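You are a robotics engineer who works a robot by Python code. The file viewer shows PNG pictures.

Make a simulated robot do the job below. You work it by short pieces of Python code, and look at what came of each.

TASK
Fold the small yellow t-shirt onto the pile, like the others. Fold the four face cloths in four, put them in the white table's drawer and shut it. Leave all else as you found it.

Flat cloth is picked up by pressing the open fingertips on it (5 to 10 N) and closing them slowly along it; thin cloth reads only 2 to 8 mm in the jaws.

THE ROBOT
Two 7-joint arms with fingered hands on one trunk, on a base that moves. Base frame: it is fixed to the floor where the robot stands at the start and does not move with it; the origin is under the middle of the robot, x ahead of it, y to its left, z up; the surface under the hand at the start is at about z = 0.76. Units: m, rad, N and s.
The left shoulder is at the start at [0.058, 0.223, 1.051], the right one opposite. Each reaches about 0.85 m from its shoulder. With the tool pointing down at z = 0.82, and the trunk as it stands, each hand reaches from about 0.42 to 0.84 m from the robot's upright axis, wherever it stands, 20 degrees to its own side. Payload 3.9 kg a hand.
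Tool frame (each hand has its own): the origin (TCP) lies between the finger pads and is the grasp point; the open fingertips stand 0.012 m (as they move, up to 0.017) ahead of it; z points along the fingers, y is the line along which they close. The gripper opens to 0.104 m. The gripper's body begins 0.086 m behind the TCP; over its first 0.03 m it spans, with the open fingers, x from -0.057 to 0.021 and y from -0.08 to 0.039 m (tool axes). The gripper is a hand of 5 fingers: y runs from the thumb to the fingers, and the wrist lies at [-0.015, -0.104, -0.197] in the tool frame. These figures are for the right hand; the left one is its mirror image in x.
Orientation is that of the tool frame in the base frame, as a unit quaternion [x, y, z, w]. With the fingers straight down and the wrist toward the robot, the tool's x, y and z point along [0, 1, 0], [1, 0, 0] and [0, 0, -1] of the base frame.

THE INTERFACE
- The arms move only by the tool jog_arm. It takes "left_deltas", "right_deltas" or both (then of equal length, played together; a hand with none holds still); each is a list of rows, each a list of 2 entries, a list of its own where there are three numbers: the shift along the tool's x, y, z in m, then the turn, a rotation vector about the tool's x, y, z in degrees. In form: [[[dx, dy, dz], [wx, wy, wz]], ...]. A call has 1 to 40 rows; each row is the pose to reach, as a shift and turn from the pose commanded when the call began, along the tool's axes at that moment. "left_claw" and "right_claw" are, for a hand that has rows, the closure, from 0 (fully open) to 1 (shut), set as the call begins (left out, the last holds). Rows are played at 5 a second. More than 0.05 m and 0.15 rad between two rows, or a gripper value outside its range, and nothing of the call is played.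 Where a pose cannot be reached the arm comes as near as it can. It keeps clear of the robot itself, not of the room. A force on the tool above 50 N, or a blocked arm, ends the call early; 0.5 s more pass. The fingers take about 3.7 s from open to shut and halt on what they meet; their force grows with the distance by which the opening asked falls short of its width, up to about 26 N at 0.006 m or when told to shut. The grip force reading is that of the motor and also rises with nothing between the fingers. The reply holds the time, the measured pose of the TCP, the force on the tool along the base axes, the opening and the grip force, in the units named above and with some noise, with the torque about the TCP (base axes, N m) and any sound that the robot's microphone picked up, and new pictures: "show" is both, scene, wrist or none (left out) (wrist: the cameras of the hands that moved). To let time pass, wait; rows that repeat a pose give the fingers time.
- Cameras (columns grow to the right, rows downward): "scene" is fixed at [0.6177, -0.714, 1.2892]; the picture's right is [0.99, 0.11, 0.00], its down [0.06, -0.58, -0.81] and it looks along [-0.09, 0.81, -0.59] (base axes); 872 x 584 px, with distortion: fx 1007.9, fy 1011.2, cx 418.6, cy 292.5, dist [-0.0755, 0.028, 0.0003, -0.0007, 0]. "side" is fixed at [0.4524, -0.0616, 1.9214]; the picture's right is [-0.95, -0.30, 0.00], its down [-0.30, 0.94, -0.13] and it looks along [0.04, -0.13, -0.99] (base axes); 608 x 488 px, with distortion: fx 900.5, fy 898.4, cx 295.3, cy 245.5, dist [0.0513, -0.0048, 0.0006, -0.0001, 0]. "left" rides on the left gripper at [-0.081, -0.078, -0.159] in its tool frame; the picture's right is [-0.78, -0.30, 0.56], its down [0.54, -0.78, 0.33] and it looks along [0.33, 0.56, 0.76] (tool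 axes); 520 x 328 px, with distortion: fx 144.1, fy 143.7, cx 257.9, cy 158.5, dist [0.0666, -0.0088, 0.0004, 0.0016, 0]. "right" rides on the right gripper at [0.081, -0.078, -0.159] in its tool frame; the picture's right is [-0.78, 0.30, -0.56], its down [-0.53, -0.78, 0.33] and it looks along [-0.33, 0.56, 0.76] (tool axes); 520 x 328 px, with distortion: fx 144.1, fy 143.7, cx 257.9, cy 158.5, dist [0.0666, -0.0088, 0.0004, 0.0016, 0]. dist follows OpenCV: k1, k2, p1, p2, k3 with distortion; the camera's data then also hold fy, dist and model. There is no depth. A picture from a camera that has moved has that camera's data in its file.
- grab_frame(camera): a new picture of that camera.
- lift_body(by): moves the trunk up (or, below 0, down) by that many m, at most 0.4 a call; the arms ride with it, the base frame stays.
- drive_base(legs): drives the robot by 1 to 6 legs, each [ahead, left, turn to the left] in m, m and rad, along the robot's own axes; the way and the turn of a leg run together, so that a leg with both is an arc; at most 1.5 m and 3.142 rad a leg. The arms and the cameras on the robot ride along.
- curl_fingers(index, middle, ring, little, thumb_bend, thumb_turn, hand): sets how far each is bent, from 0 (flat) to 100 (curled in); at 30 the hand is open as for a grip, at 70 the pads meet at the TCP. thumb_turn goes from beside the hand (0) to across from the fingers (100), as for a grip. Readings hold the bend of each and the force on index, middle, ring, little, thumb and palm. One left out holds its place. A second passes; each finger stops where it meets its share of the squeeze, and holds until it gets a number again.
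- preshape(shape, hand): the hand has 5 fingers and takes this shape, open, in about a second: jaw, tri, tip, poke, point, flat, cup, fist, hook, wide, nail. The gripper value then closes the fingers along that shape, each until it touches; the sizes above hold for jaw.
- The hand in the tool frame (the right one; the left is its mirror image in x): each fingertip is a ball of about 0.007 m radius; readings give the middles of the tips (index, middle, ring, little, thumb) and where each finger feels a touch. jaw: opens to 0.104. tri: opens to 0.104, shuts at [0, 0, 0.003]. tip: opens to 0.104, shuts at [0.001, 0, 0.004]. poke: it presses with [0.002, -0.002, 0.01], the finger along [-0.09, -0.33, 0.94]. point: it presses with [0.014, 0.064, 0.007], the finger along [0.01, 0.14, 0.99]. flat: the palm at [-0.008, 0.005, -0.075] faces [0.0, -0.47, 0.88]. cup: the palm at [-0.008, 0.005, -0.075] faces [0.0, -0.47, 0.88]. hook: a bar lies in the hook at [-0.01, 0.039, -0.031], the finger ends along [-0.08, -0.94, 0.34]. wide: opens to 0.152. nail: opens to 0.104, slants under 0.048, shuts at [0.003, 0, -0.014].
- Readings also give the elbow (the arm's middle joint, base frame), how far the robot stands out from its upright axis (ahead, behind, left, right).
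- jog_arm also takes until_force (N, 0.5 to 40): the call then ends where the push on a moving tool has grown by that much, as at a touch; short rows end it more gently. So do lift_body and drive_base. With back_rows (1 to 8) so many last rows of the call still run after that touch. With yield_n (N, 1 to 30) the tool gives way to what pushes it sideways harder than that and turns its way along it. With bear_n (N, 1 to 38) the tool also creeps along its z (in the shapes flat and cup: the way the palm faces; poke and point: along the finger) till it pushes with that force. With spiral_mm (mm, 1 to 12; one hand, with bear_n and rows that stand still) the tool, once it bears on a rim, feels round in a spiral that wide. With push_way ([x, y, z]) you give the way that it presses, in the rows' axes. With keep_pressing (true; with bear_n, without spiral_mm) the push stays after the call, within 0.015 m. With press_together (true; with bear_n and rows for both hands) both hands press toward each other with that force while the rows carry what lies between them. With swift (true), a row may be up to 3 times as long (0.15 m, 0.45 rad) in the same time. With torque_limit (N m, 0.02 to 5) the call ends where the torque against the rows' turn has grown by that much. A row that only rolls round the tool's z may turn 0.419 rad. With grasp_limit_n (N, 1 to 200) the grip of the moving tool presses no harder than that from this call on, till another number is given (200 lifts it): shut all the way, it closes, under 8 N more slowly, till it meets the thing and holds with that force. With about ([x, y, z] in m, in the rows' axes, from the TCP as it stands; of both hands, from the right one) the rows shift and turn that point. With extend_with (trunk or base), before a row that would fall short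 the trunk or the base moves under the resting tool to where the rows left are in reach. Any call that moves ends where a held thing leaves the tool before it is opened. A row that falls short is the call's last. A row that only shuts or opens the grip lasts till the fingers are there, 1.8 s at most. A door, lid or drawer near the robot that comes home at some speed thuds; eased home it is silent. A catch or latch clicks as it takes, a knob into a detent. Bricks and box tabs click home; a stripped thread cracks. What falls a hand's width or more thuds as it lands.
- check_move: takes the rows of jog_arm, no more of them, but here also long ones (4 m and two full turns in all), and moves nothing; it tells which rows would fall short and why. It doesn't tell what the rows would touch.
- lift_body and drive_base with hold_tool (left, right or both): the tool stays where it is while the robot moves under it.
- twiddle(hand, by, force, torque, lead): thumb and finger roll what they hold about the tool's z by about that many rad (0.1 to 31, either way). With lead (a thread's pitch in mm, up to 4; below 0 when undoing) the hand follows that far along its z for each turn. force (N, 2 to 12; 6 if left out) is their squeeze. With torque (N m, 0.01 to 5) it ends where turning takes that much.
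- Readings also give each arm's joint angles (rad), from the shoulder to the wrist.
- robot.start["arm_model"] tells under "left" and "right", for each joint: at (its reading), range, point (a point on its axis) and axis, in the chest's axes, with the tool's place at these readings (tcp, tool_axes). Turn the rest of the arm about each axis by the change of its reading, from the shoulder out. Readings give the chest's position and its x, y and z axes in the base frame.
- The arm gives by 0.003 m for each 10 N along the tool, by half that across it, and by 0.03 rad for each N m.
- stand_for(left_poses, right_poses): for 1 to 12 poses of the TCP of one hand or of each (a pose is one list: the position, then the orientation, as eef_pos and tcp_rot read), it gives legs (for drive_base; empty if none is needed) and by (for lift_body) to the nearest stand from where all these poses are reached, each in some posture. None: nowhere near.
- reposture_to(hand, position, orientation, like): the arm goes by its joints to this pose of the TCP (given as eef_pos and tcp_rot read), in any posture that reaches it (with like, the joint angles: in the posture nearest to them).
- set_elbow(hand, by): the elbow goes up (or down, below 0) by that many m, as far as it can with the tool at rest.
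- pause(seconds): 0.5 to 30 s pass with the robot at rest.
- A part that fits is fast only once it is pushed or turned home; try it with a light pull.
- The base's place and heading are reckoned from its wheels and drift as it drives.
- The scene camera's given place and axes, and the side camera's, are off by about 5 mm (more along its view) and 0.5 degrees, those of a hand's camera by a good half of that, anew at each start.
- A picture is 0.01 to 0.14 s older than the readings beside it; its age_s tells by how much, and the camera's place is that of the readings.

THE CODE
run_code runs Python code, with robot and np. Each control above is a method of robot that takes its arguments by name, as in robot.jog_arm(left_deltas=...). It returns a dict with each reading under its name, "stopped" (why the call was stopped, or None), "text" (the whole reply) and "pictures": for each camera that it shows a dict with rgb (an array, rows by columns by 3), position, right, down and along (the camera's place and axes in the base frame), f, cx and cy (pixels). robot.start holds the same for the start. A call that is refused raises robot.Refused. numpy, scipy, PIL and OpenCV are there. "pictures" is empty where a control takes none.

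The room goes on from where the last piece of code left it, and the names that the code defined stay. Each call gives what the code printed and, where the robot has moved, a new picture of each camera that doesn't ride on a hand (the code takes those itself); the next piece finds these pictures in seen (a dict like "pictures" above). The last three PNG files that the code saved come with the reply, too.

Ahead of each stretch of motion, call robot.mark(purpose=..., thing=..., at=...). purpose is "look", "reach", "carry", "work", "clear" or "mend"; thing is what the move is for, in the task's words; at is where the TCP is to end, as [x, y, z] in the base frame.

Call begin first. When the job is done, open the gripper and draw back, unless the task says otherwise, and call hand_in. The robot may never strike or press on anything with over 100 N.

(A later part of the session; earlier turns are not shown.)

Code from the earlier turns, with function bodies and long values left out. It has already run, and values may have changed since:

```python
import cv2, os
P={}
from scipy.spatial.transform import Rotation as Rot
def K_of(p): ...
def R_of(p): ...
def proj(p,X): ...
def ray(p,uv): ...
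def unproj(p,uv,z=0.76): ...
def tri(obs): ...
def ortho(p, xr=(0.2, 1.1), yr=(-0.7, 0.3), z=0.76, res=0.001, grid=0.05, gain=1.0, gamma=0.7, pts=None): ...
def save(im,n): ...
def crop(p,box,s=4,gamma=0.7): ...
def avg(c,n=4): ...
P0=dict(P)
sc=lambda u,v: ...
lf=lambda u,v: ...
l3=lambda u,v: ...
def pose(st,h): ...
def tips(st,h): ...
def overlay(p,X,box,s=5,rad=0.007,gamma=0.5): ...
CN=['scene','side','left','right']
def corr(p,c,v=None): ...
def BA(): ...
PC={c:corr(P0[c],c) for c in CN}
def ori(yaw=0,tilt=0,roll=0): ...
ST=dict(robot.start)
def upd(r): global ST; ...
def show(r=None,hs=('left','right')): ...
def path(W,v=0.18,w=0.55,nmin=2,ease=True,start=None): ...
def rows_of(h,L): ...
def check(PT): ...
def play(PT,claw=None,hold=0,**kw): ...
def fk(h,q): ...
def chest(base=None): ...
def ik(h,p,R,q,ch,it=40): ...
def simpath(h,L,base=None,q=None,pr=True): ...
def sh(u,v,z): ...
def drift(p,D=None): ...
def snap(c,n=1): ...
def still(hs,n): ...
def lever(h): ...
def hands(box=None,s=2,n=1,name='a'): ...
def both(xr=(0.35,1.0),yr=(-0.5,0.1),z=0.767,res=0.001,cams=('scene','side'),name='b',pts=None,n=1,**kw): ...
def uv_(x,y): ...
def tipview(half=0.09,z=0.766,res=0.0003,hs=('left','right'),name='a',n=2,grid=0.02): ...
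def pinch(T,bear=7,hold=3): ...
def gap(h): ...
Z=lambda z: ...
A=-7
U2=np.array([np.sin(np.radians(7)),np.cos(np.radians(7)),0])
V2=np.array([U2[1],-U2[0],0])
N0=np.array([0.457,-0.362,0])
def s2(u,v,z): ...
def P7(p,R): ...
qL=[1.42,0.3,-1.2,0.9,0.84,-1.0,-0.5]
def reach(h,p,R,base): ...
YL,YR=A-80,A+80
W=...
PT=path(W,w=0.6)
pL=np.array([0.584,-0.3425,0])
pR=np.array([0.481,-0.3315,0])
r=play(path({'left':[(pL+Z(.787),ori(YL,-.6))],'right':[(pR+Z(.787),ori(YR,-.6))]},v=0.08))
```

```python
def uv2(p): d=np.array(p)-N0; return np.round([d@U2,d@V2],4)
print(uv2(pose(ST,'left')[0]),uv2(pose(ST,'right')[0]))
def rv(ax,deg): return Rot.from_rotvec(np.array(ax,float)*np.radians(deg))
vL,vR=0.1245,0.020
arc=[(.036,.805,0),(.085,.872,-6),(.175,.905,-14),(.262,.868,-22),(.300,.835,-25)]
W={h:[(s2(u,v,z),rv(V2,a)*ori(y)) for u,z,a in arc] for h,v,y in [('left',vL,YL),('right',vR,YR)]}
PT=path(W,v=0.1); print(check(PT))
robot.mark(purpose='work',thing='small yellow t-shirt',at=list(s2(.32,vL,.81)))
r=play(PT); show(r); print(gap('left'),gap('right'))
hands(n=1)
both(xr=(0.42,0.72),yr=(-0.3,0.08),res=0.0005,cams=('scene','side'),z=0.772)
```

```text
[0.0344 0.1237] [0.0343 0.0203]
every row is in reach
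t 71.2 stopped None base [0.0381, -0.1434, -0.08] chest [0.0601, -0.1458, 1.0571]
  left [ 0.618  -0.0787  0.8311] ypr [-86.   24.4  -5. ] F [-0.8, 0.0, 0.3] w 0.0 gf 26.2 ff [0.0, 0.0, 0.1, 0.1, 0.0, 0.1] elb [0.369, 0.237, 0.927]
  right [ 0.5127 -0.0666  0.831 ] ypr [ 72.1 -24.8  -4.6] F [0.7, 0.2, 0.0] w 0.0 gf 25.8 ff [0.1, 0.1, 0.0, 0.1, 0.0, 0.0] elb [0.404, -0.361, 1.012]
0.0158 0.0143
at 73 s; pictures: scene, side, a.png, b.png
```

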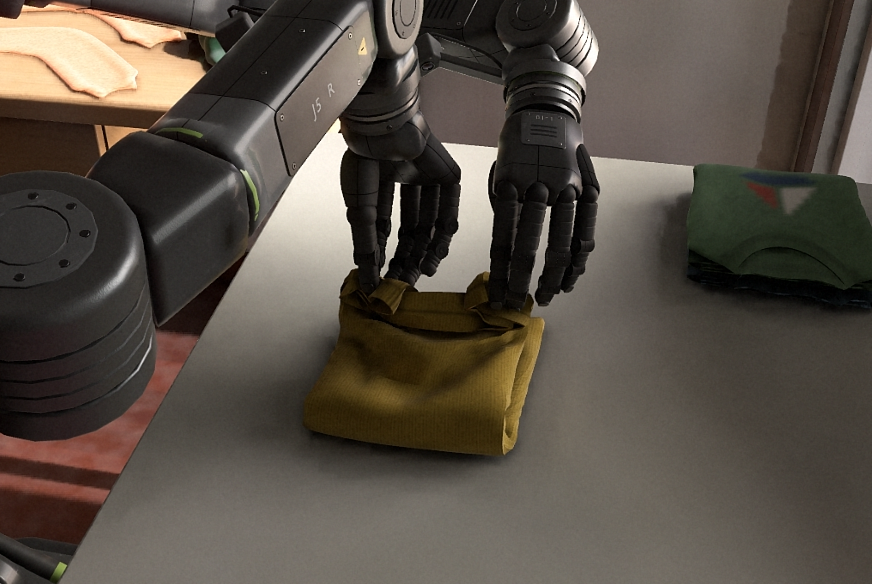

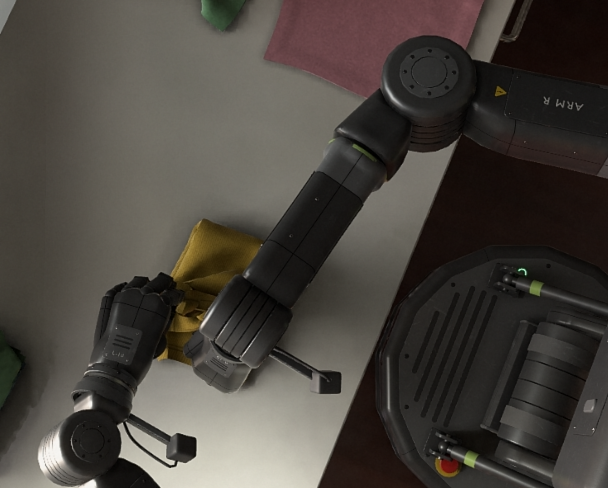

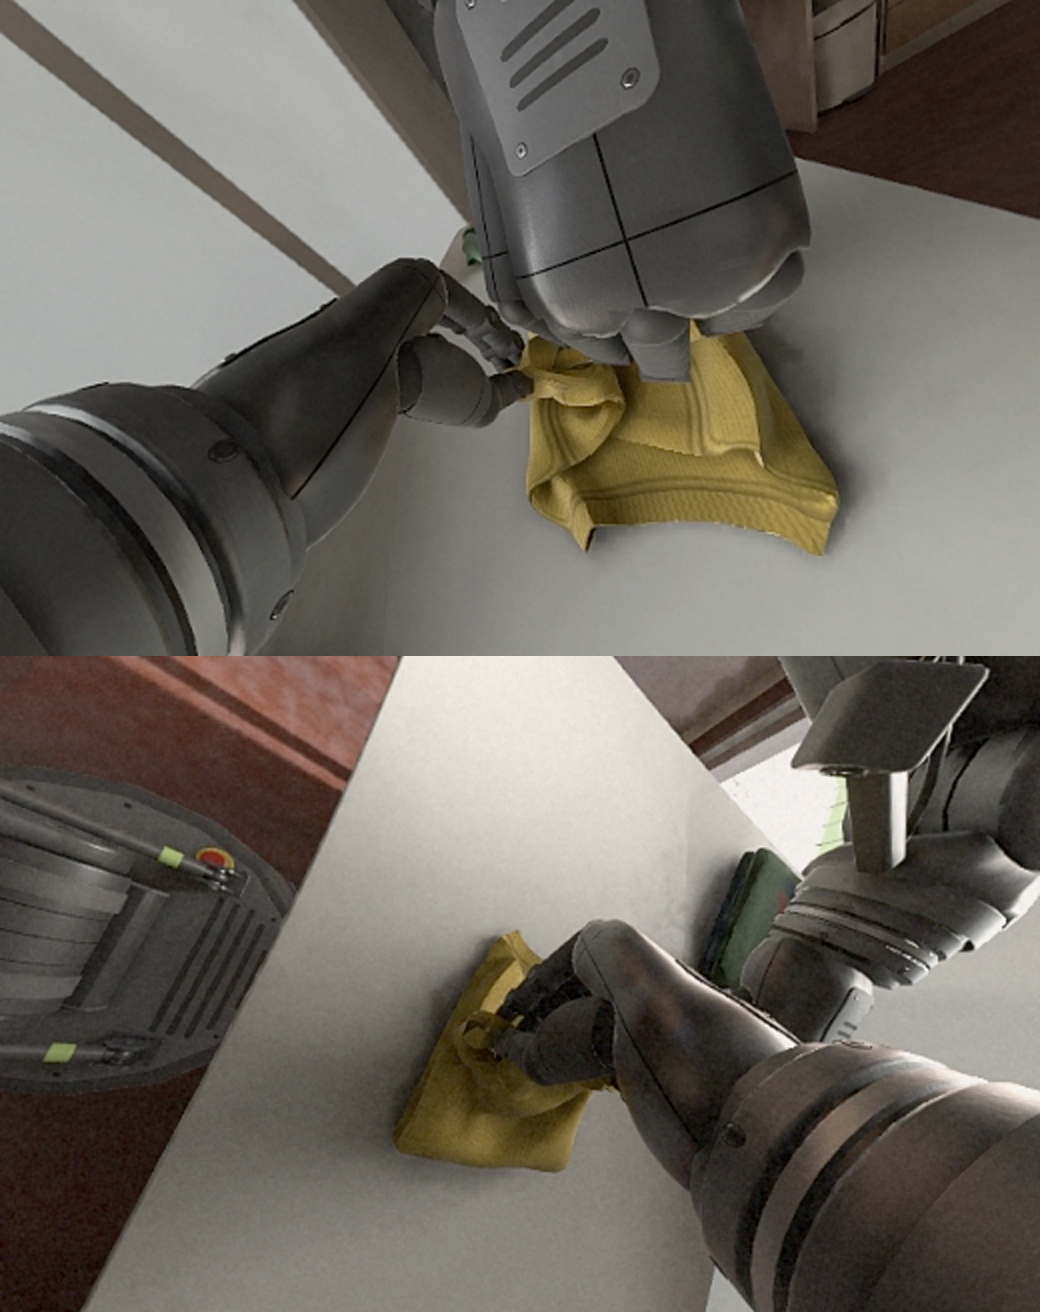

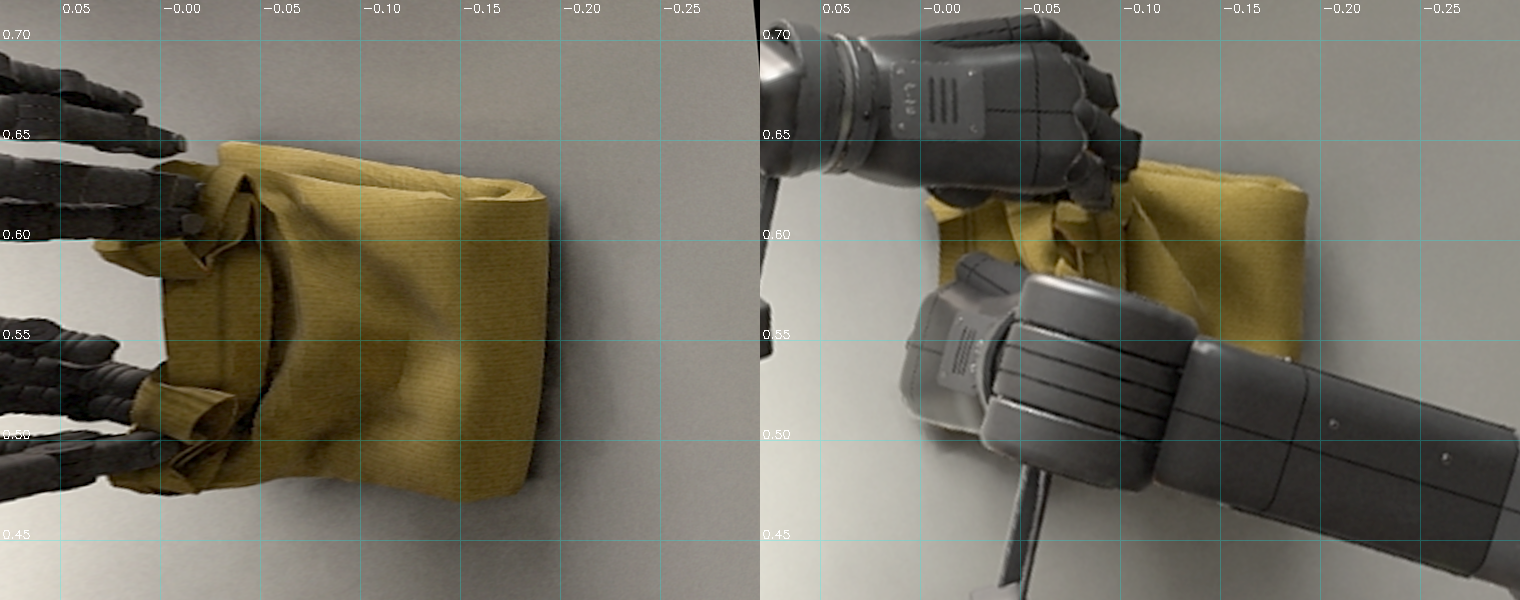

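```python
W={h:[(s2(.311,v,.810),rv(V2,-30)*ori(y))] for h,v,y in [('left',vL+.001,YL),('right',vR+.001,YR)]}
r=play(path(W,v=0.06)); show(r)
robot.mark(purpose='clear',thing='small yellow t-shirt',at=list(s2(.3,vL,.86)))
W={h:[(s2(.318,v,.814),rv(V2,-30)*ori(y))] for h,v,y in [('left',vL+.001,YL),('right',vR+.001,YR)]}
r=play(path(W,nmin=4,ease=False),claw=0.75); show(r)
W={h:[(s2(.345,v,.826),rv(V2,-28)*ori(y)),(s2(.35,v,.865),rv(V2,-20)*ori(y))] for h,v,y in [('left',vL+.001,YL),('right',vR+.001,YR)]}
r=play(path(W,v=0.08),claw=0.62); show(r)
hands(n=1)
both(xr=(0.42,0.72),yr=(-0.3,0.08),res=0.0005,cams=('scene','side'),z=0.78)
```

```text
t 74.1 stopped None base [0.0381, -0.1434, -0.08] chest [0.0601, -0.1455, 1.0572]
  left [ 0.6199 -0.0691  0.8105] ypr [-85.6  29.5  -5.8] F [-0.4, -0.5, 0.4] w 0.0 gf 26.4 ff [0.1, 0.0, 0.0, 0.0, 0.0, 0.1] elb [0.36, 0.237, 0.909]
  right [ 0.516  -0.0558  0.8097] ypr [ 71.5 -29.5  -5.9] F [0.5, 0.0, 0.0] w 0.0 gf 26.2 ff [0.0, 0.0, 0.0, 0.0, 0.0, 0.0] elb [0.403, -0.333, 1.021]
t 75.6 stopped None base [0.0381, -0.1434, -0.08] chest [0.0603, -0.1453, 1.0567]
  left [ 0.6206 -0.061   0.8136] ypr [-85.6  29.4  -5.8] F [0.0, 0.0, 0.3] w 0.0272 gf 0.2 ff [0.1, 0.0, 0.0, 0.1, 0.0, 0.1] elb [0.359, 0.242, 0.914]
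  right [ 0.5169 -0.0495  0.8141] ypr [ 71.5 -29.6  -5.9] F [0.2, 0.2, 0.2] w 0.0272 gf 0.0 ff [0.0, 0.0, 0.0, 0.1, 0.1, 0.0] elb [0.402, -0.326, 1.023]
t 77.7 stopped None base [0.0381, -0.1434, -0.08] chest [0.0605, -0.1453, 1.0565]
  left [ 0.6238 -0.0297  0.8645] ypr [-86.2  19.9  -3.5] F [-0.3, 0.1, 0.1] w 0.0382 gf 0.1 ff [0.0, 0.1, 0.0, 0.1, 0.0, 0.0] elb [0.367, 0.259, 0.955]
  right [ 0.5209 -0.0173  0.8652] ypr [ 72.3 -19.6  -3.5] F [0.3, 0.2, -0.1] w 0.0398 gf 0.0 ff [0.0, 0.1, 0.0, 0.0, 0.0, 0.0] elb [0.404, -0.333, 1.062]
at 78 s; pictures: scene, side, a.png, b.png
```

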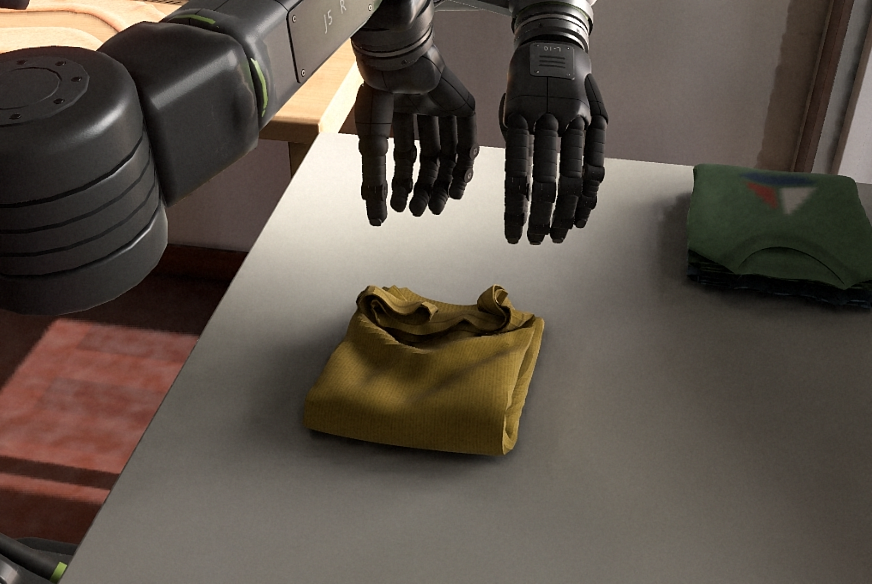

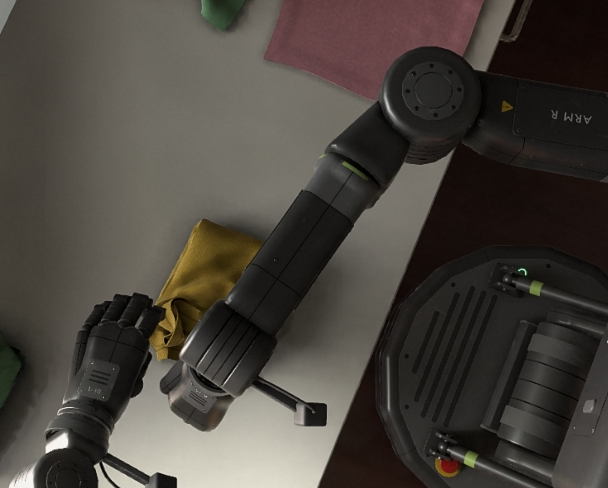

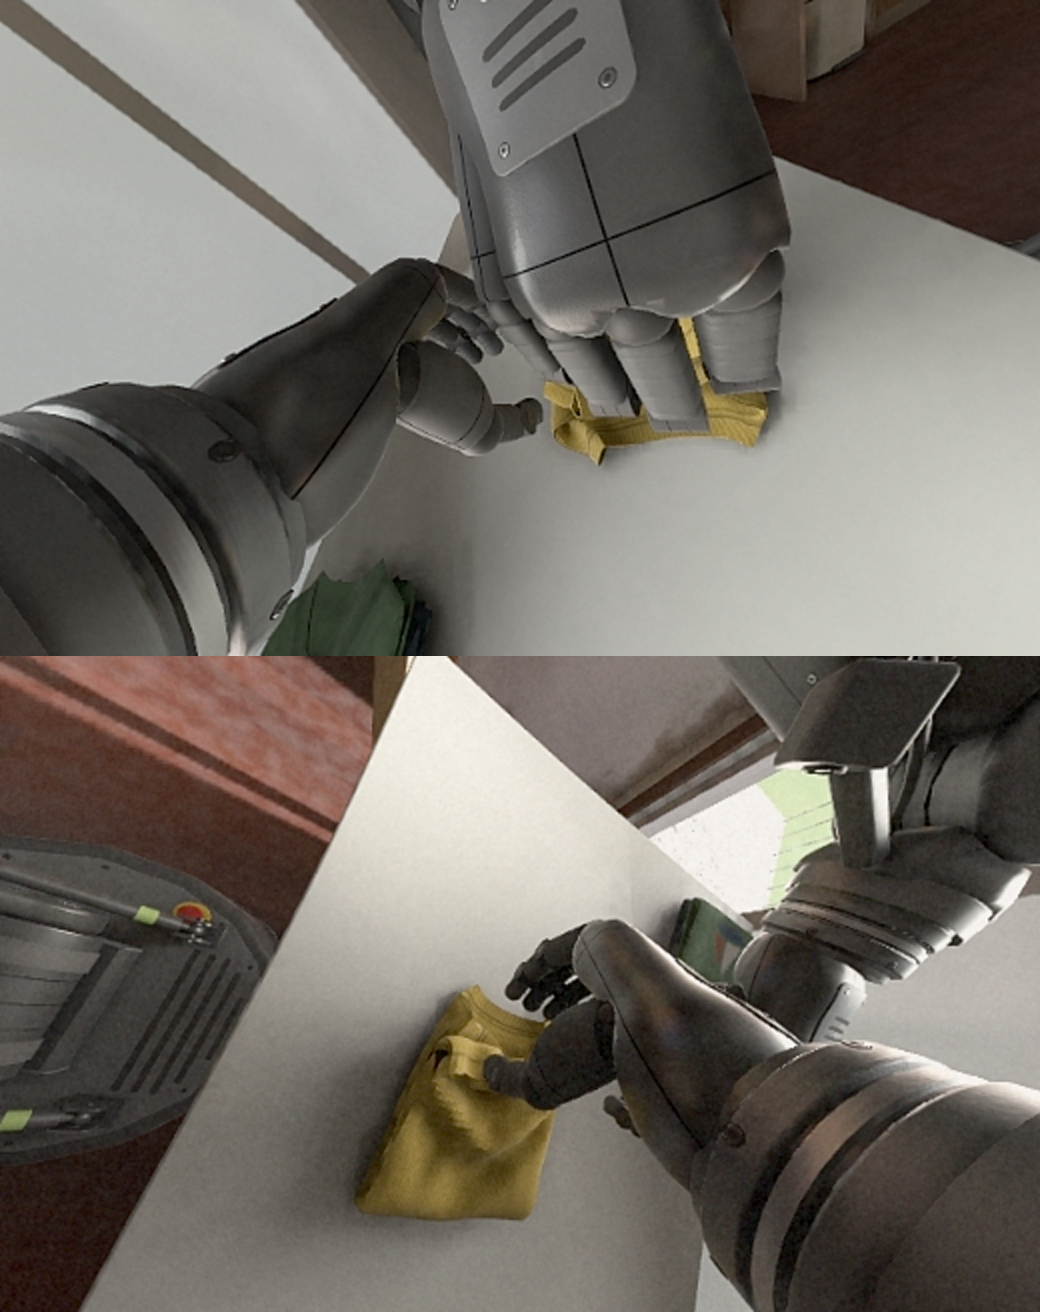

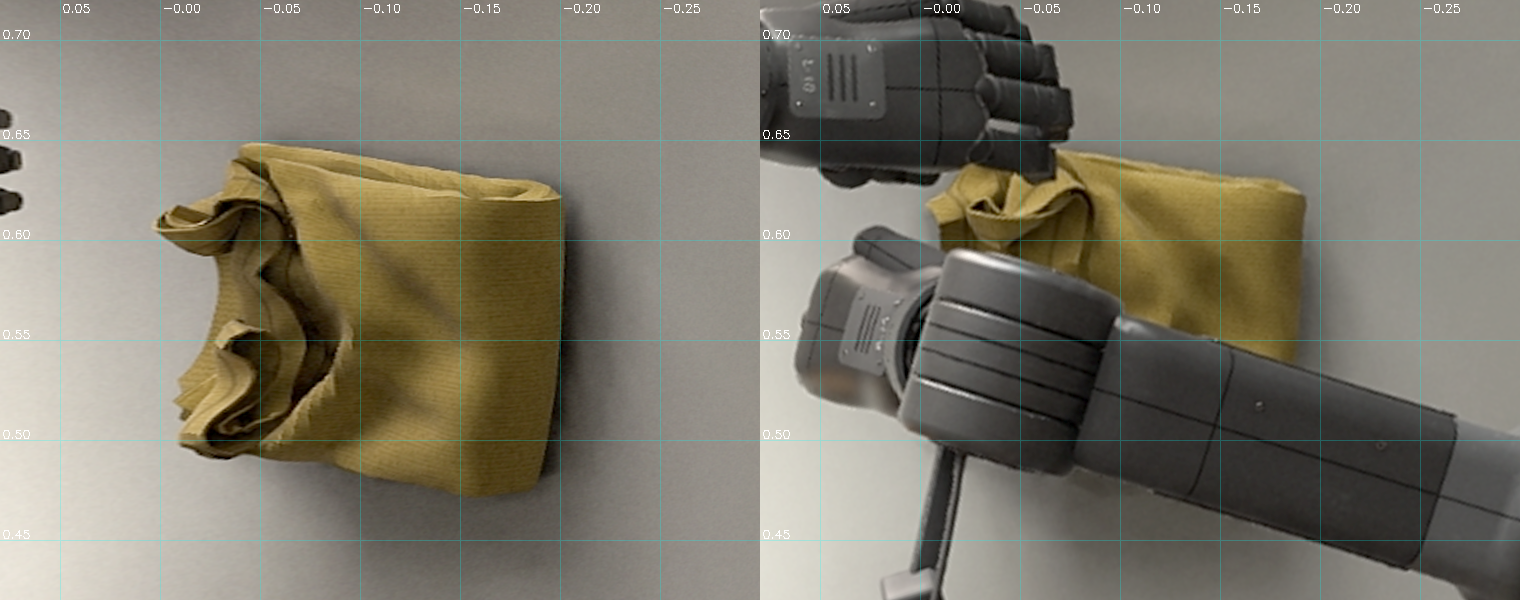

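```python
for c in CN: P[c]=snap(c,3)
save(crop(P['scene'],(290,270,560,470),5,0.6),'a')
save(np.hstack([crop(P['side'],(140,205,280,375),5,.6),cv2.resize(crop(P['right'],(170,155,290,290),6,.6),(756,850))]),'b')
```

```text
at 78 s; pictures: a.png, b.png
```

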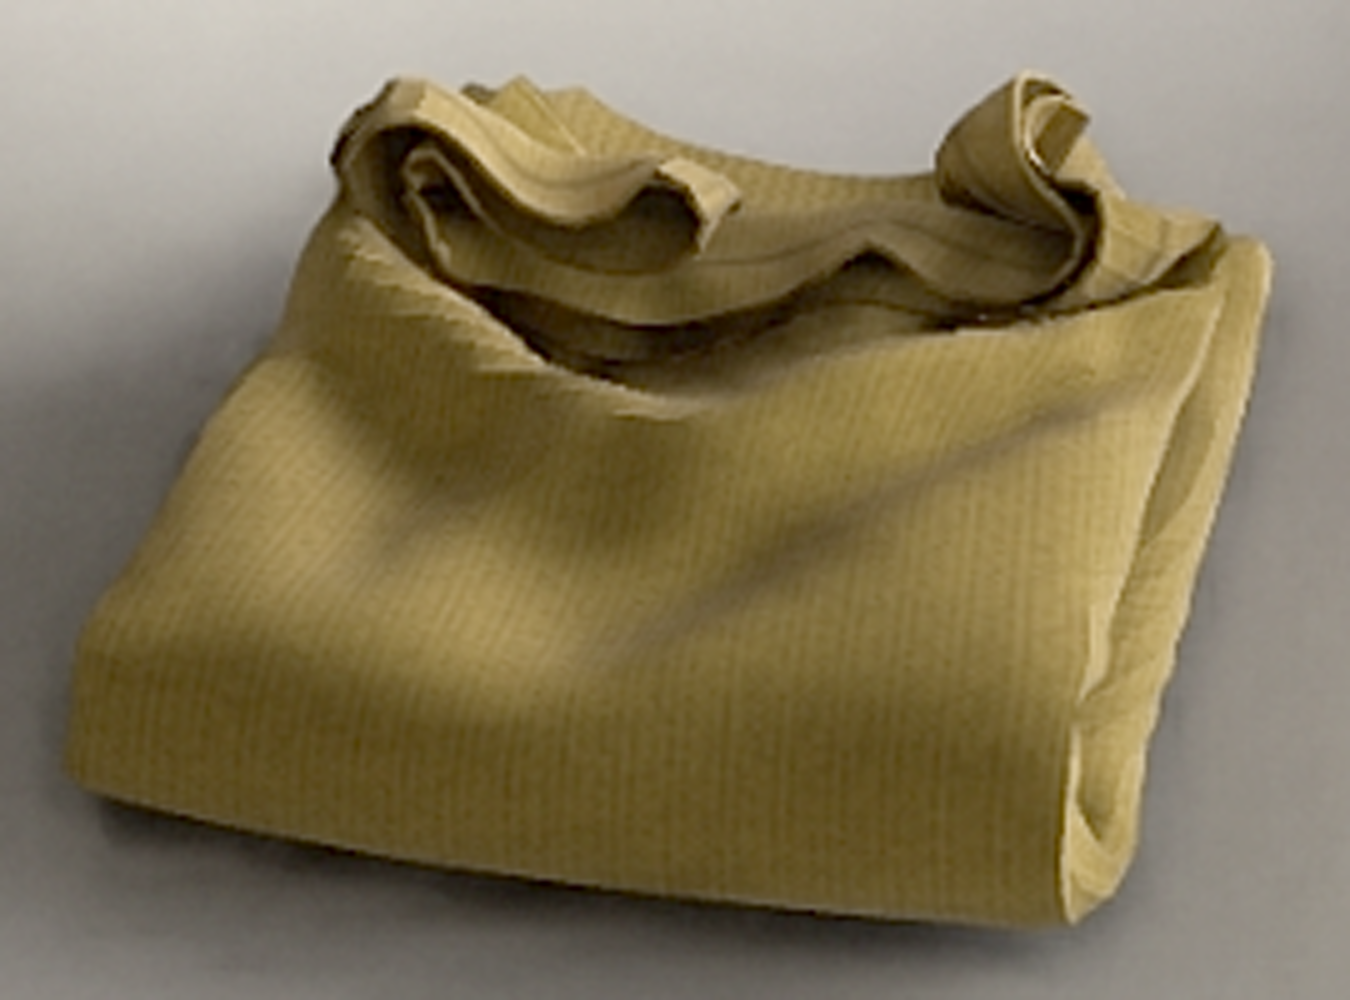

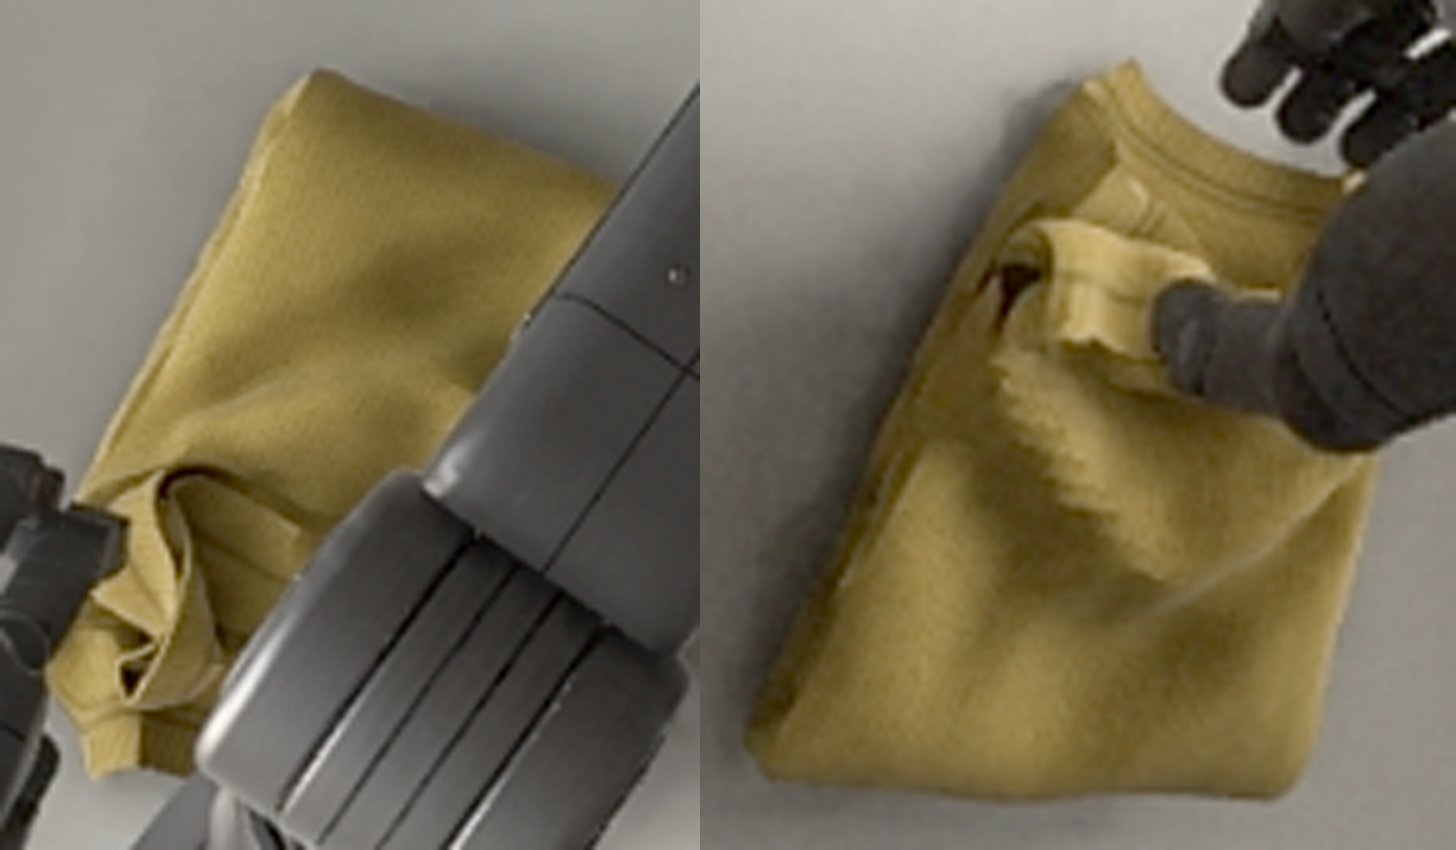

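```python
def cp(box,s): return lambda u,v:np.array([box[0]+(u+.5)/s-.5,box[1]+(v+.5)/s-.5])
a=cp((290,270),5); b=cp((140,205),5); c_=lambda u,v:np.array([170+(u-700+.5)/6.3-.5,155+(v+.5)/6.296-.5])
for nm,o in [('far frill',[(P['scene'],a(1025,75)),(P['side'],b(132,700))]),('hem edge far',[(P['scene'],a(1225,235)),(P['side'],b(165,470))]),
 ('hem mid',[(P['scene'],a(870,248)),(P['side'],b(300,530))]),('near frill',[(P['scene'],a(410,125)),(P['right'],c_(1040,228))]),
 ('bump',[(P['scene'],a(350,232)),(P['right'],c_(1003,360))]),('bump2',[(P['scene'],a(640,412)),(P['right'],c_(1165,578))]),
 ('fold near',[(P['scene'],a(72,770)),(P['right'],c_(765,772))]),('fold far',[(P['scene'],a(1062,880)),(P['side'],b(318,68)),(P['right'],c_(1290,795))]),
 ('collar near',[(P['scene'],a(580,88)),(P['right'],c_(1133,60))])]:
    X,e=tri(o); print(nm,X.round(3),uv2(X),e)
```

```text
far frill [ 0.609 -0.025  0.801] [0.3525 0.11  ] [array([ 3.2, -0.4]), array([2.1, 0.4])]
hem edge far [ 0.63  -0.081  0.81 ] [0.3001 0.1379] [array([-11.9,   1.2]), array([-7.3, -1.8])]
hem mid [ 0.585 -0.078  0.802] [0.2976 0.0923] [array([ 0.7, -0.1]), array([0.4, 0.1])]
near frill [ 0.504 -0.041  0.793] [0.3239 0.0078] [array([-1.7,  0.6]), array([ 0.9, -0.1])]
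bump [ 0.501 -0.075  0.797] [0.2899 0.0089] [array([ 0.4, -0.1]), array([-0.2,  0. ])]
bump2 [ 0.555 -0.123  0.805] [0.2489 0.0683] [array([ 3.3, -1.5]), array([-1.6,  0.4])]
fold near [ 0.477 -0.18   0.776] [ 0.1835 -0.0022] [array([ 3.1, -0.4]), array([-1.8,  0.6])]
fold far [ 0.623 -0.192  0.784] [0.1887 0.1439] [array([ 4.2, -3.7]), array([-1.2, -0.5]), array([-2.8,  0.4])]
collar near [0.527 0.011 0.765] [0.3788 0.0238] [array([-1. ,  0.5]), array([ 0.5, -0.1])]
at 78 s; pictures: none, as the robot has not moved
```

```python
A2=-5.5
YL,YR=A2-88,A2+88
def fo(yaw,fwd=0,a=0): return rv(V2,a)*rv(U2,-fwd)*ori(yaw)
for base in [(0.20,-0.03,-0.08),(0.22,-0.03,-0.08),(0.22,0.0,-0.08),(0.24,-0.03,-0.08)]:
  for tilt in (25,32):
    o=[]
    for h,p,R in [('left',[0.91,-0.02,0.99],fo(YL,tilt)),('left',[0.932,0.195,0.825],fo(YL,tilt,-25)),('right',[0.792,-0.01,.99],fo(YR,tilt)),('right',[0.814,0.205,0.825],fo(YR,tilt,-15))]:
        e,q=reach(h,p,R,base); o.append('%.3f/%.2f'%(e,q[3]))
    print(base,tilt,o)
gl=s2(.2005,.128,0); gr=s2(.197,.013,0)
W={'left':[(s2(.25,.127,.852),fo(YL+3,5,-6)),(gl+Z(.812),fo(YL,8))],'right':[(s2(.25,.016,.852),fo(YR-3,5,-6)),(gr+Z(.812),fo(YR,8))]}
PT=path(W,v=0.12); print(check(PT))
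W2={h:W[h]+[(g+Z(.778),fo(y,8)),(g+Z(.90)+.05*U2,fo(y,15)),(g+Z(.99)+.08*U2+.08*V2,fo(y,30))] for h,g,y in[('left',gl,YL),('right',gr,YR)]}
print(check(path(W2)))
```

```text
(0.2, -0.03, -0.08) 25 ['0.000/0.85', '0.012/0.22', '0.000/1.41', '0.219/0.57']
(0.2, -0.03, -0.08) 32 ['0.000/1.04', '0.000/0.56', '0.000/1.52', '0.140/0.52']
(0.22, -0.03, -0.08) 25 ['0.000/1.01', '0.000/0.54', '0.000/1.51', '0.141/0.50']
(0.22, -0.03, -0.08) 32 ['0.000/1.17', '0.000/0.78', '0.000/1.61', '0.102/0.65']
(0.22, 0.0, -0.08) 25 ['0.000/0.97', '0.000/0.66', '0.000/1.55', '0.057/0.64']
(0.22, 0.0, -0.08) 32 ['0.000/1.13', '0.000/0.86', '0.000/1.65', '0.016/0.80']
(0.24, -0.03, -0.08) 25 ['0.000/1.14', '0.000/0.77', '0.000/1.60', '0.103/0.64']
(0.24, -0.03, -0.08) 32 ['0.000/1.29', '0.000/0.94', '0.000/1.70', '0.071/0.78']
every row is in reach
every row is in reach
at 78 s; pictures: scene, side
```

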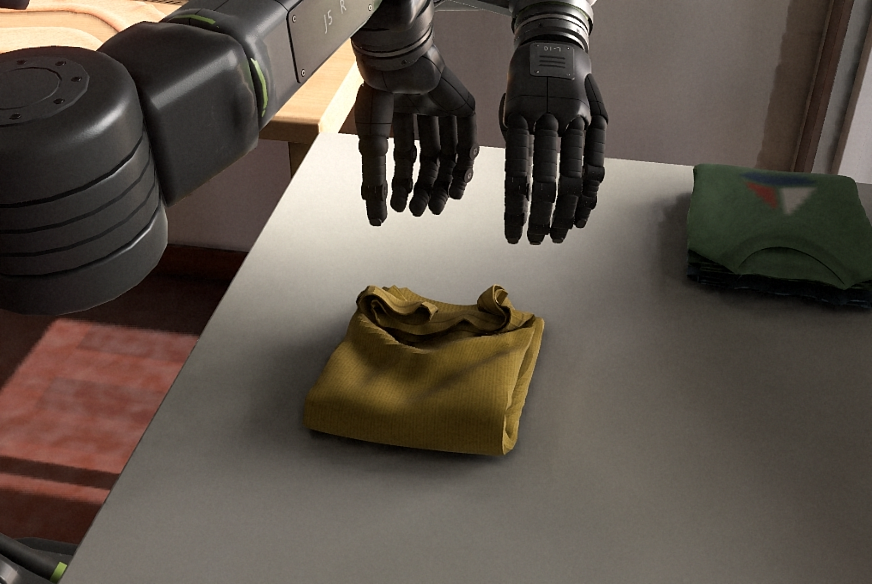

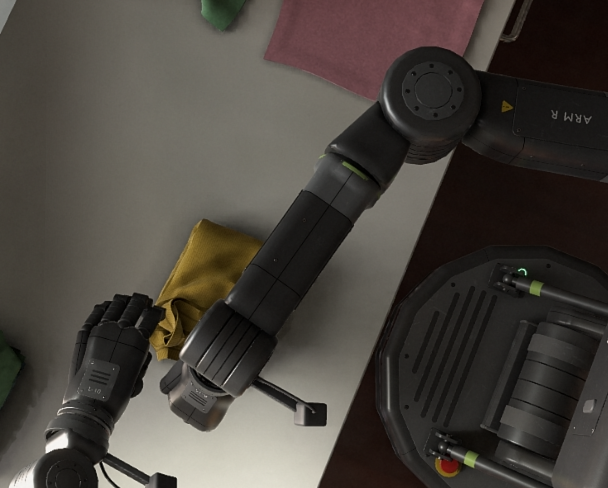

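```python
for base in [(0.21,0.0,0.0),(0.22,0.0,0.03),(0.22,0.02,0.0),(0.22,0.04,-0.04),(0.23,0.02,0.03)]:
  for tilt in (25,32):
    o=[]
    for h,p,R in [('left',[0.91,-0.02,0.99],fo(YL,tilt)),('left',[0.932,0.195,0.825],fo(YL,tilt,-25)),('right',[0.792,-0.01,.99],fo(YR,tilt)),('right',[0.814,0.205,0.825],fo(YR,tilt,-15))]:
        e,q=reach(h,p,R,base); o.append('%.3f/%.2f/%.2f'%(e,q[1],q[3]))
    print(base,tilt,o)
robot.mark(purpose='reach',thing='small yellow t-shirt',at=list(gl+Z(.778)))
r=play(PT,claw=0.64); show(r)
tipview(half=0.12,res=0.0004,z=0.782,name='b')
print(tips(ST,'left').round(3),tips(ST,'right').round(3))
```

```text
(0.21, 0.0, 0.0) 25 ['0.000/0.06/0.71', '0.002/0.27/0.11', '0.000/0.41/1.59', '0.000/-0.35/0.72']
(0.21, 0.0, 0.0) 32 ['0.000/0.15/0.93', '0.000/0.43/0.59', '0.000/0.44/1.69', '0.000/-0.30/0.88']
(0.22, 0.0, 0.03) 25 ['0.000/0.04/0.74', '0.000/0.27/0.20', '0.000/0.46/1.66', '0.000/-0.28/0.86']
(0.22, 0.0, 0.03) 32 ['0.000/0.13/0.95', '0.000/0.41/0.64', '0.000/0.49/1.76', '0.000/-0.24/0.99']
(0.22, 0.02, 0.0) 25 ['0.000/0.05/0.76', '0.000/0.37/0.50', '0.000/0.47/1.65', '0.000/-0.25/0.91']
(0.22, 0.02, 0.0) 32 ['0.000/0.13/0.97', '0.000/0.46/0.76', '0.000/0.50/1.76', '0.000/-0.21/1.04']
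(0.22, 0.04, -0.04) 25 ['0.000/0.07/0.80', '0.000/0.44/0.67', '0.000/0.46/1.63', '0.000/-0.24/0.94']
(0.22, 0.04, -0.04) 32 ['0.000/0.15/1.00', '0.000/0.51/0.87', '0.000/0.50/1.73', '0.000/-0.20/1.07']
(0.23, 0.02, 0.03) 25 ['0.000/0.03/0.79', '0.000/0.36/0.56', '0.000/0.53/1.73', '0.000/-0.19/1.02']
(0.23, 0.02, 0.03) 32 ['0.000/0.11/0.99', '0.000/0.44/0.79', '0.000/0.56/1.82', '0.000/-0.16/1.13']
t 80.7 stopped None base [0.0381, -0.1434, -0.08] chest [0.0597, -0.1474, 1.0578]
  left [ 0.6081 -0.1785  0.8123] ypr [-93.5   0.8   7.9] F [-0.2, 0.3, 0.4] w 0.0376 gf 0.1 ff [0.1, 0.0, 0.0, 0.0, 0.0, 0.1] elb [0.416, 0.166, 0.965]
  right [ 0.4931 -0.1683  0.8115] ypr [82.2  0.2 -7.5] F [0.2, 0.0, 0.1] w 0.038 gf 0.1 ff [0.0, 0.1, 0.1, 0.0, 0.1, 0.0] elb [0.348, -0.549, 0.988]
[[ 0.602 -0.205  0.807]
 [ 0.618 -0.205  0.811]
 [ 0.634 -0.207  0.817]
 [ 0.647 -0.209  0.831]
 [ 0.61  -0.152  0.809]] [[ 0.492 -0.141  0.807]
 [ 0.508 -0.144  0.808]
 [ 0.524 -0.147  0.816]
 [ 0.538 -0.146  0.829]
 [ 0.49  -0.194  0.808]]
at 82 s; pictures: scene, side, b.png
```

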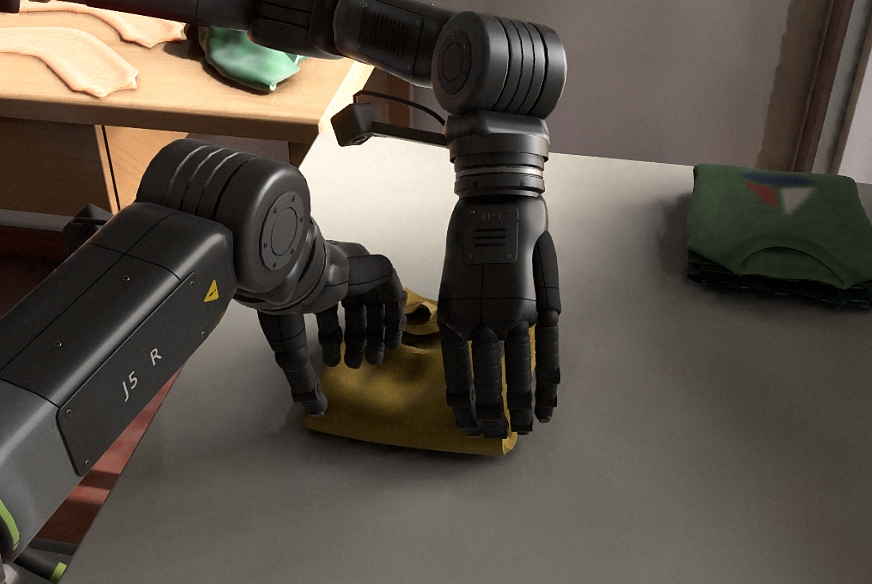

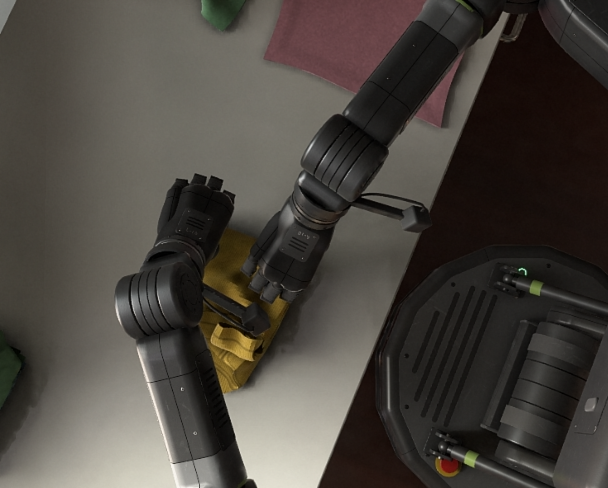

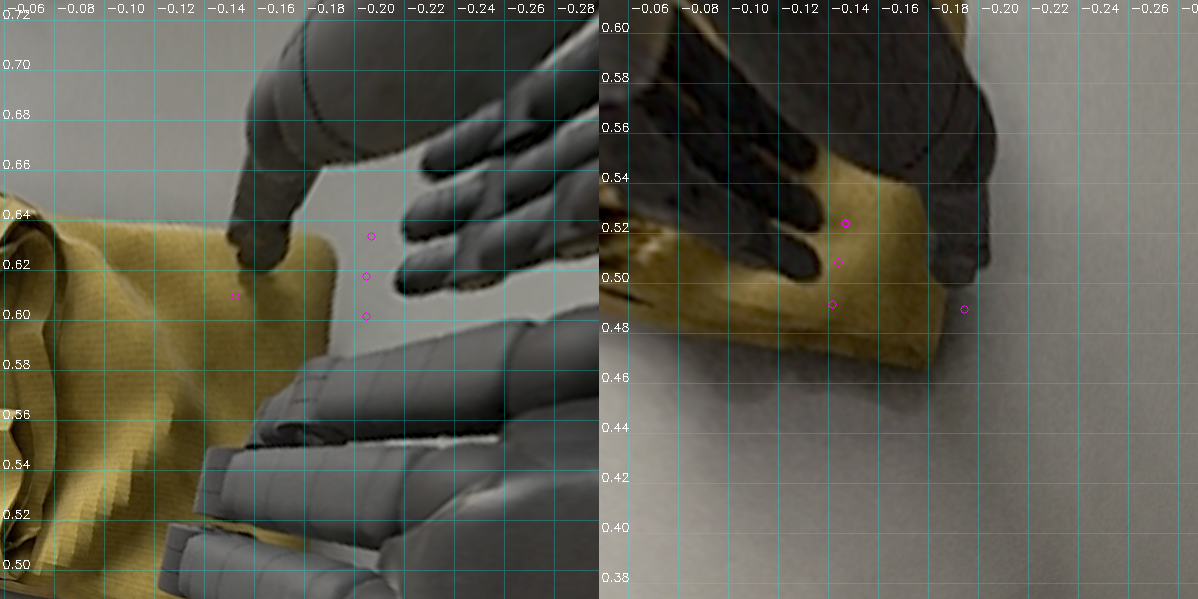

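```python
gl=gl+[0,0.001,0]; gr=gr+[0,-0.002,0]
r=play(path({'left':[(gl+Z(.79),fo(YL,6))],'right':[(gr+Z(.79),fo(YR,6))]},v=0.06))
pinch({'left':(gl+Z(.780),fo(YL,6)),'right':(gr+Z(.780),fo(YR,6))}); print(gap('left'),gap('right'))
robot.mark(purpose='carry',thing='small yellow t-shirt',at=[0.93,0.19,0.825])
W={h:[(g+Z(.815)+.005*U2,fo(y,7)),(g+Z(.88)+.04*U2+.01*V2,fo(y,12))] for h,g,y in[('left',gl,YL),('right',gr,YR)]}
r=play(path(W,v=0.08)); show(r); print(gap('left'),gap('right'))
hands(n=1)
```

```text
t 88.2 stopped None base [0.0381, -0.1434, -0.08] chest [0.0583, -0.1476, 1.0579]
  left [ 0.6084 -0.1783  0.7799] ypr [-93.6   0.2   5.9] F [0.2, 0.6, 7.7] w 0.0384 gf 0.1 ff [0.0, 0.0, 0.1, 0.0, 0.0, 0.0] elb [0.414, 0.158, 0.95]
  right [ 0.495  -0.1694  0.7782] ypr [82.4  1.  -6.3] F [0.8, -1.0, 6.9] w 0.038 gf 0.0 ff [0.1, 0.0, 0.0, 0.1, 0.0, 0.1] elb [0.342, -0.548, 0.967]
[array([ 0.001, -0.022,  0.002]), array([-0.   ,  0.024, -0.003])]
t 91.9 stopped None base [0.0381, -0.1434, -0.08] chest [0.0581, -0.1475, 1.0579]
  left [ 0.6082 -0.1786  0.7793] ypr [-93.5   0.4   5.7] F [-0.8, -0.1, 6.7] w 0.0 gf 25.7 ff [0.0, 0.0, 0.0, 0.0, 0.0, 0.0] elb [0.414, 0.158, 0.949]
  right [ 0.4948 -0.169   0.7792] ypr [82.5  0.8 -6.3] F [1.0, -0.4, 7.8] w 0.0 gf 26.2 ff [0.1, 0.0, 0.0, 0.1, 0.0, 0.0] elb [0.343, -0.548, 0.968]
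0.0183 0.0164
t 94.4 stopped None base [0.0381, -0.1434, -0.08] chest [0.0598, -0.1471, 1.0578]
  left [ 0.6236 -0.1381  0.8763] ypr [-93.5   0.7  11.9] F [-0.9, -0.1, -0.4] w 0.0 gf 25.7 ff [0.0, 0.1, 0.0, 0.0, 0.0, 0.1] elb [0.413, 0.192, 0.99]
  right [ 0.5088 -0.1311  0.8761] ypr [ 82.6  -0.6 -11.8] F [1.1, 0.0, -0.1] w 0.0 gf 25.9 ff [0.0, 0.1, 0.0, 0.0, 0.0, 0.0] elb [0.374, -0.512, 1.019]
0.0183 0.0164
at 95 s; pictures: scene, side, a.png
```

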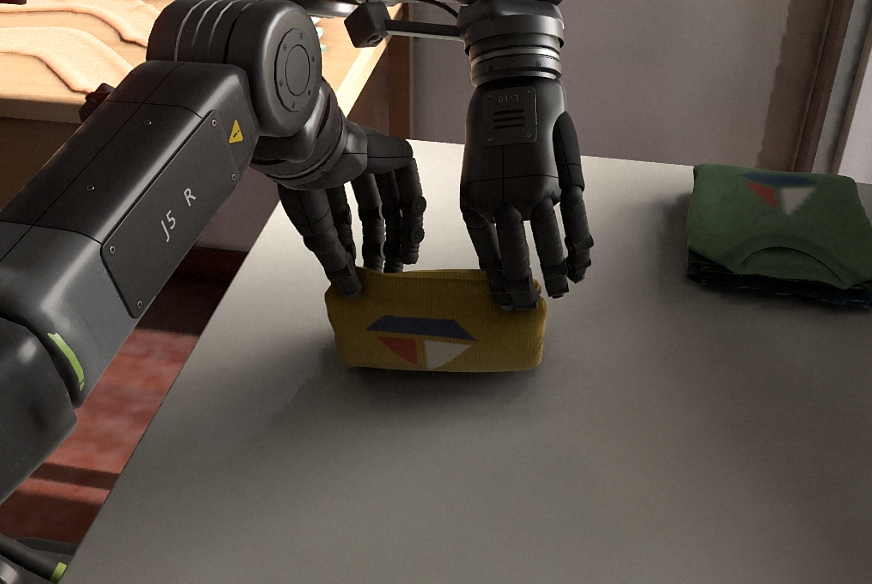

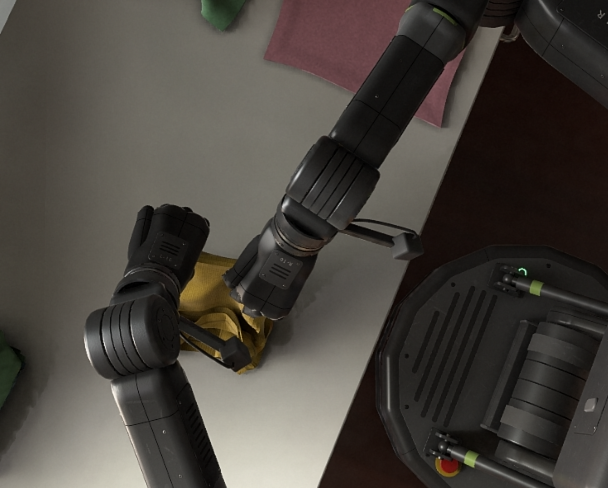

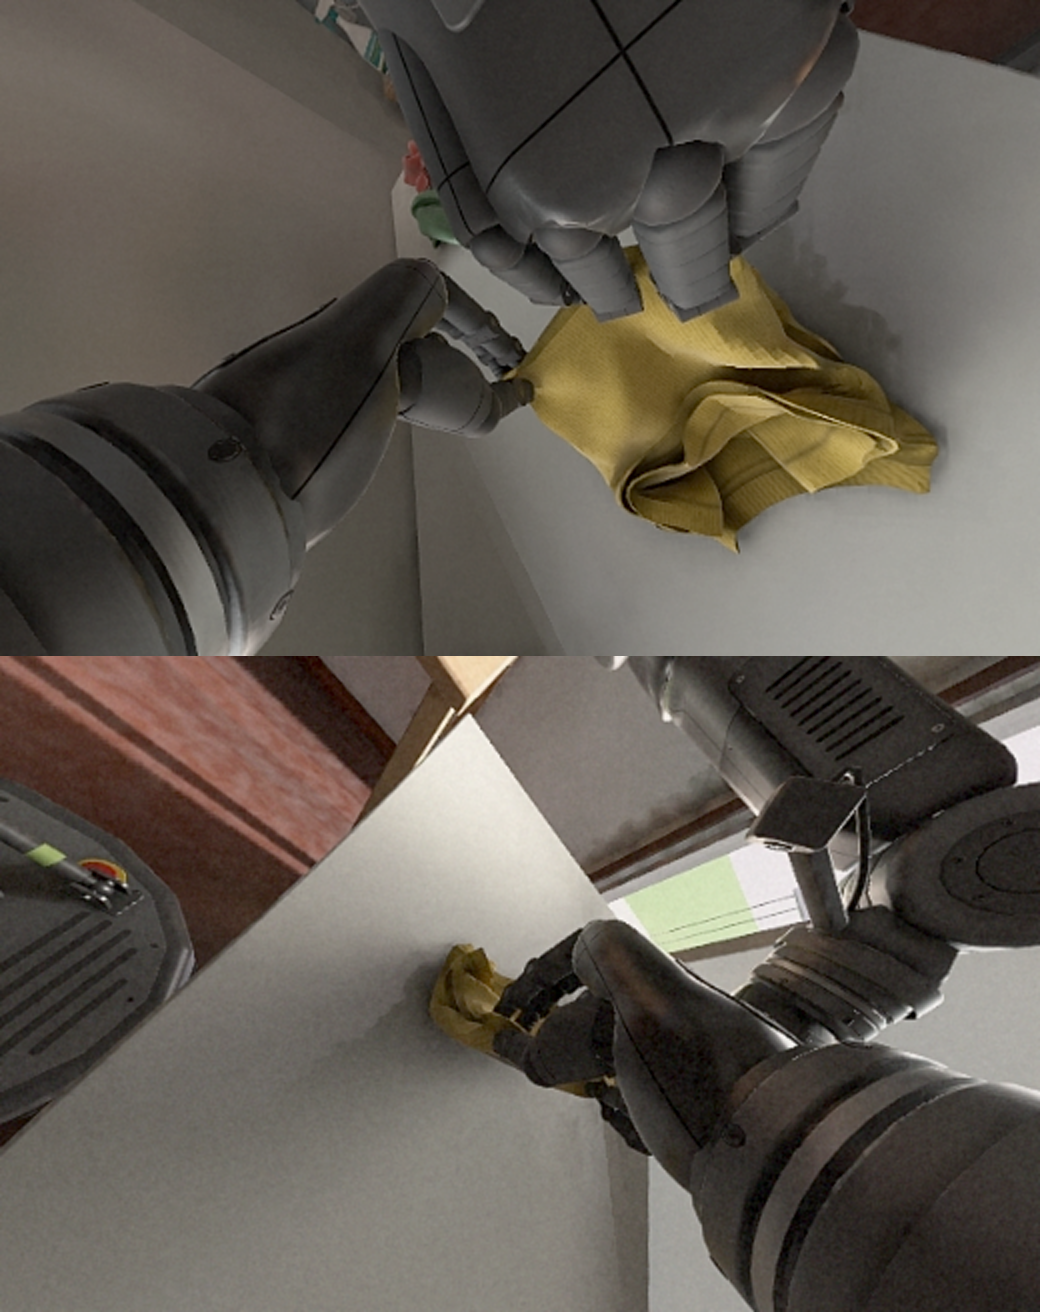

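```python
W={'left':[(gl+Z(.95)+.075*U2+.04*V2,fo(YL,19)),(gl+Z(.995)+.065*U2+.075*V2,fo(YL,25))],
   'right':[(gr+Z(.95)+.075*U2+.042*V2,fo(YR,19)),(gr+Z(.995)+.065*U2+.078*V2,fo(YR,25))]}
PT=path(W,v=0.1); print(check(PT))
r=play(PT); show(r); print(gap('left'),gap('right'))
hands(n=1)
```

```text
every row is in reach
t 97.8 stopped None base [0.0381, -0.1434, -0.08] chest [0.0599, -0.1468, 1.0582]
  left [ 0.6907 -0.1225  0.9957] ypr [-94.2   1.3  24.8] F [-0.3, 0.3, 0.2] w 0.0 gf 25.8 ff [0.1, 0.0, 0.0, 0.1, 0.1, 0.0] elb [0.425, 0.175, 1.049]
  right [ 0.5787 -0.1151  0.9953] ypr [ 82.8   0.5 -24.8] F [0.5, 0.1, -0.5] w 0.0 gf 26.1 ff [0.1, 0.1, 0.0, 0.0, 0.0, 0.1] elb [0.387, -0.478, 1.084]
0.0183 0.0176
at 99 s; pictures: scene, side, a.png
```

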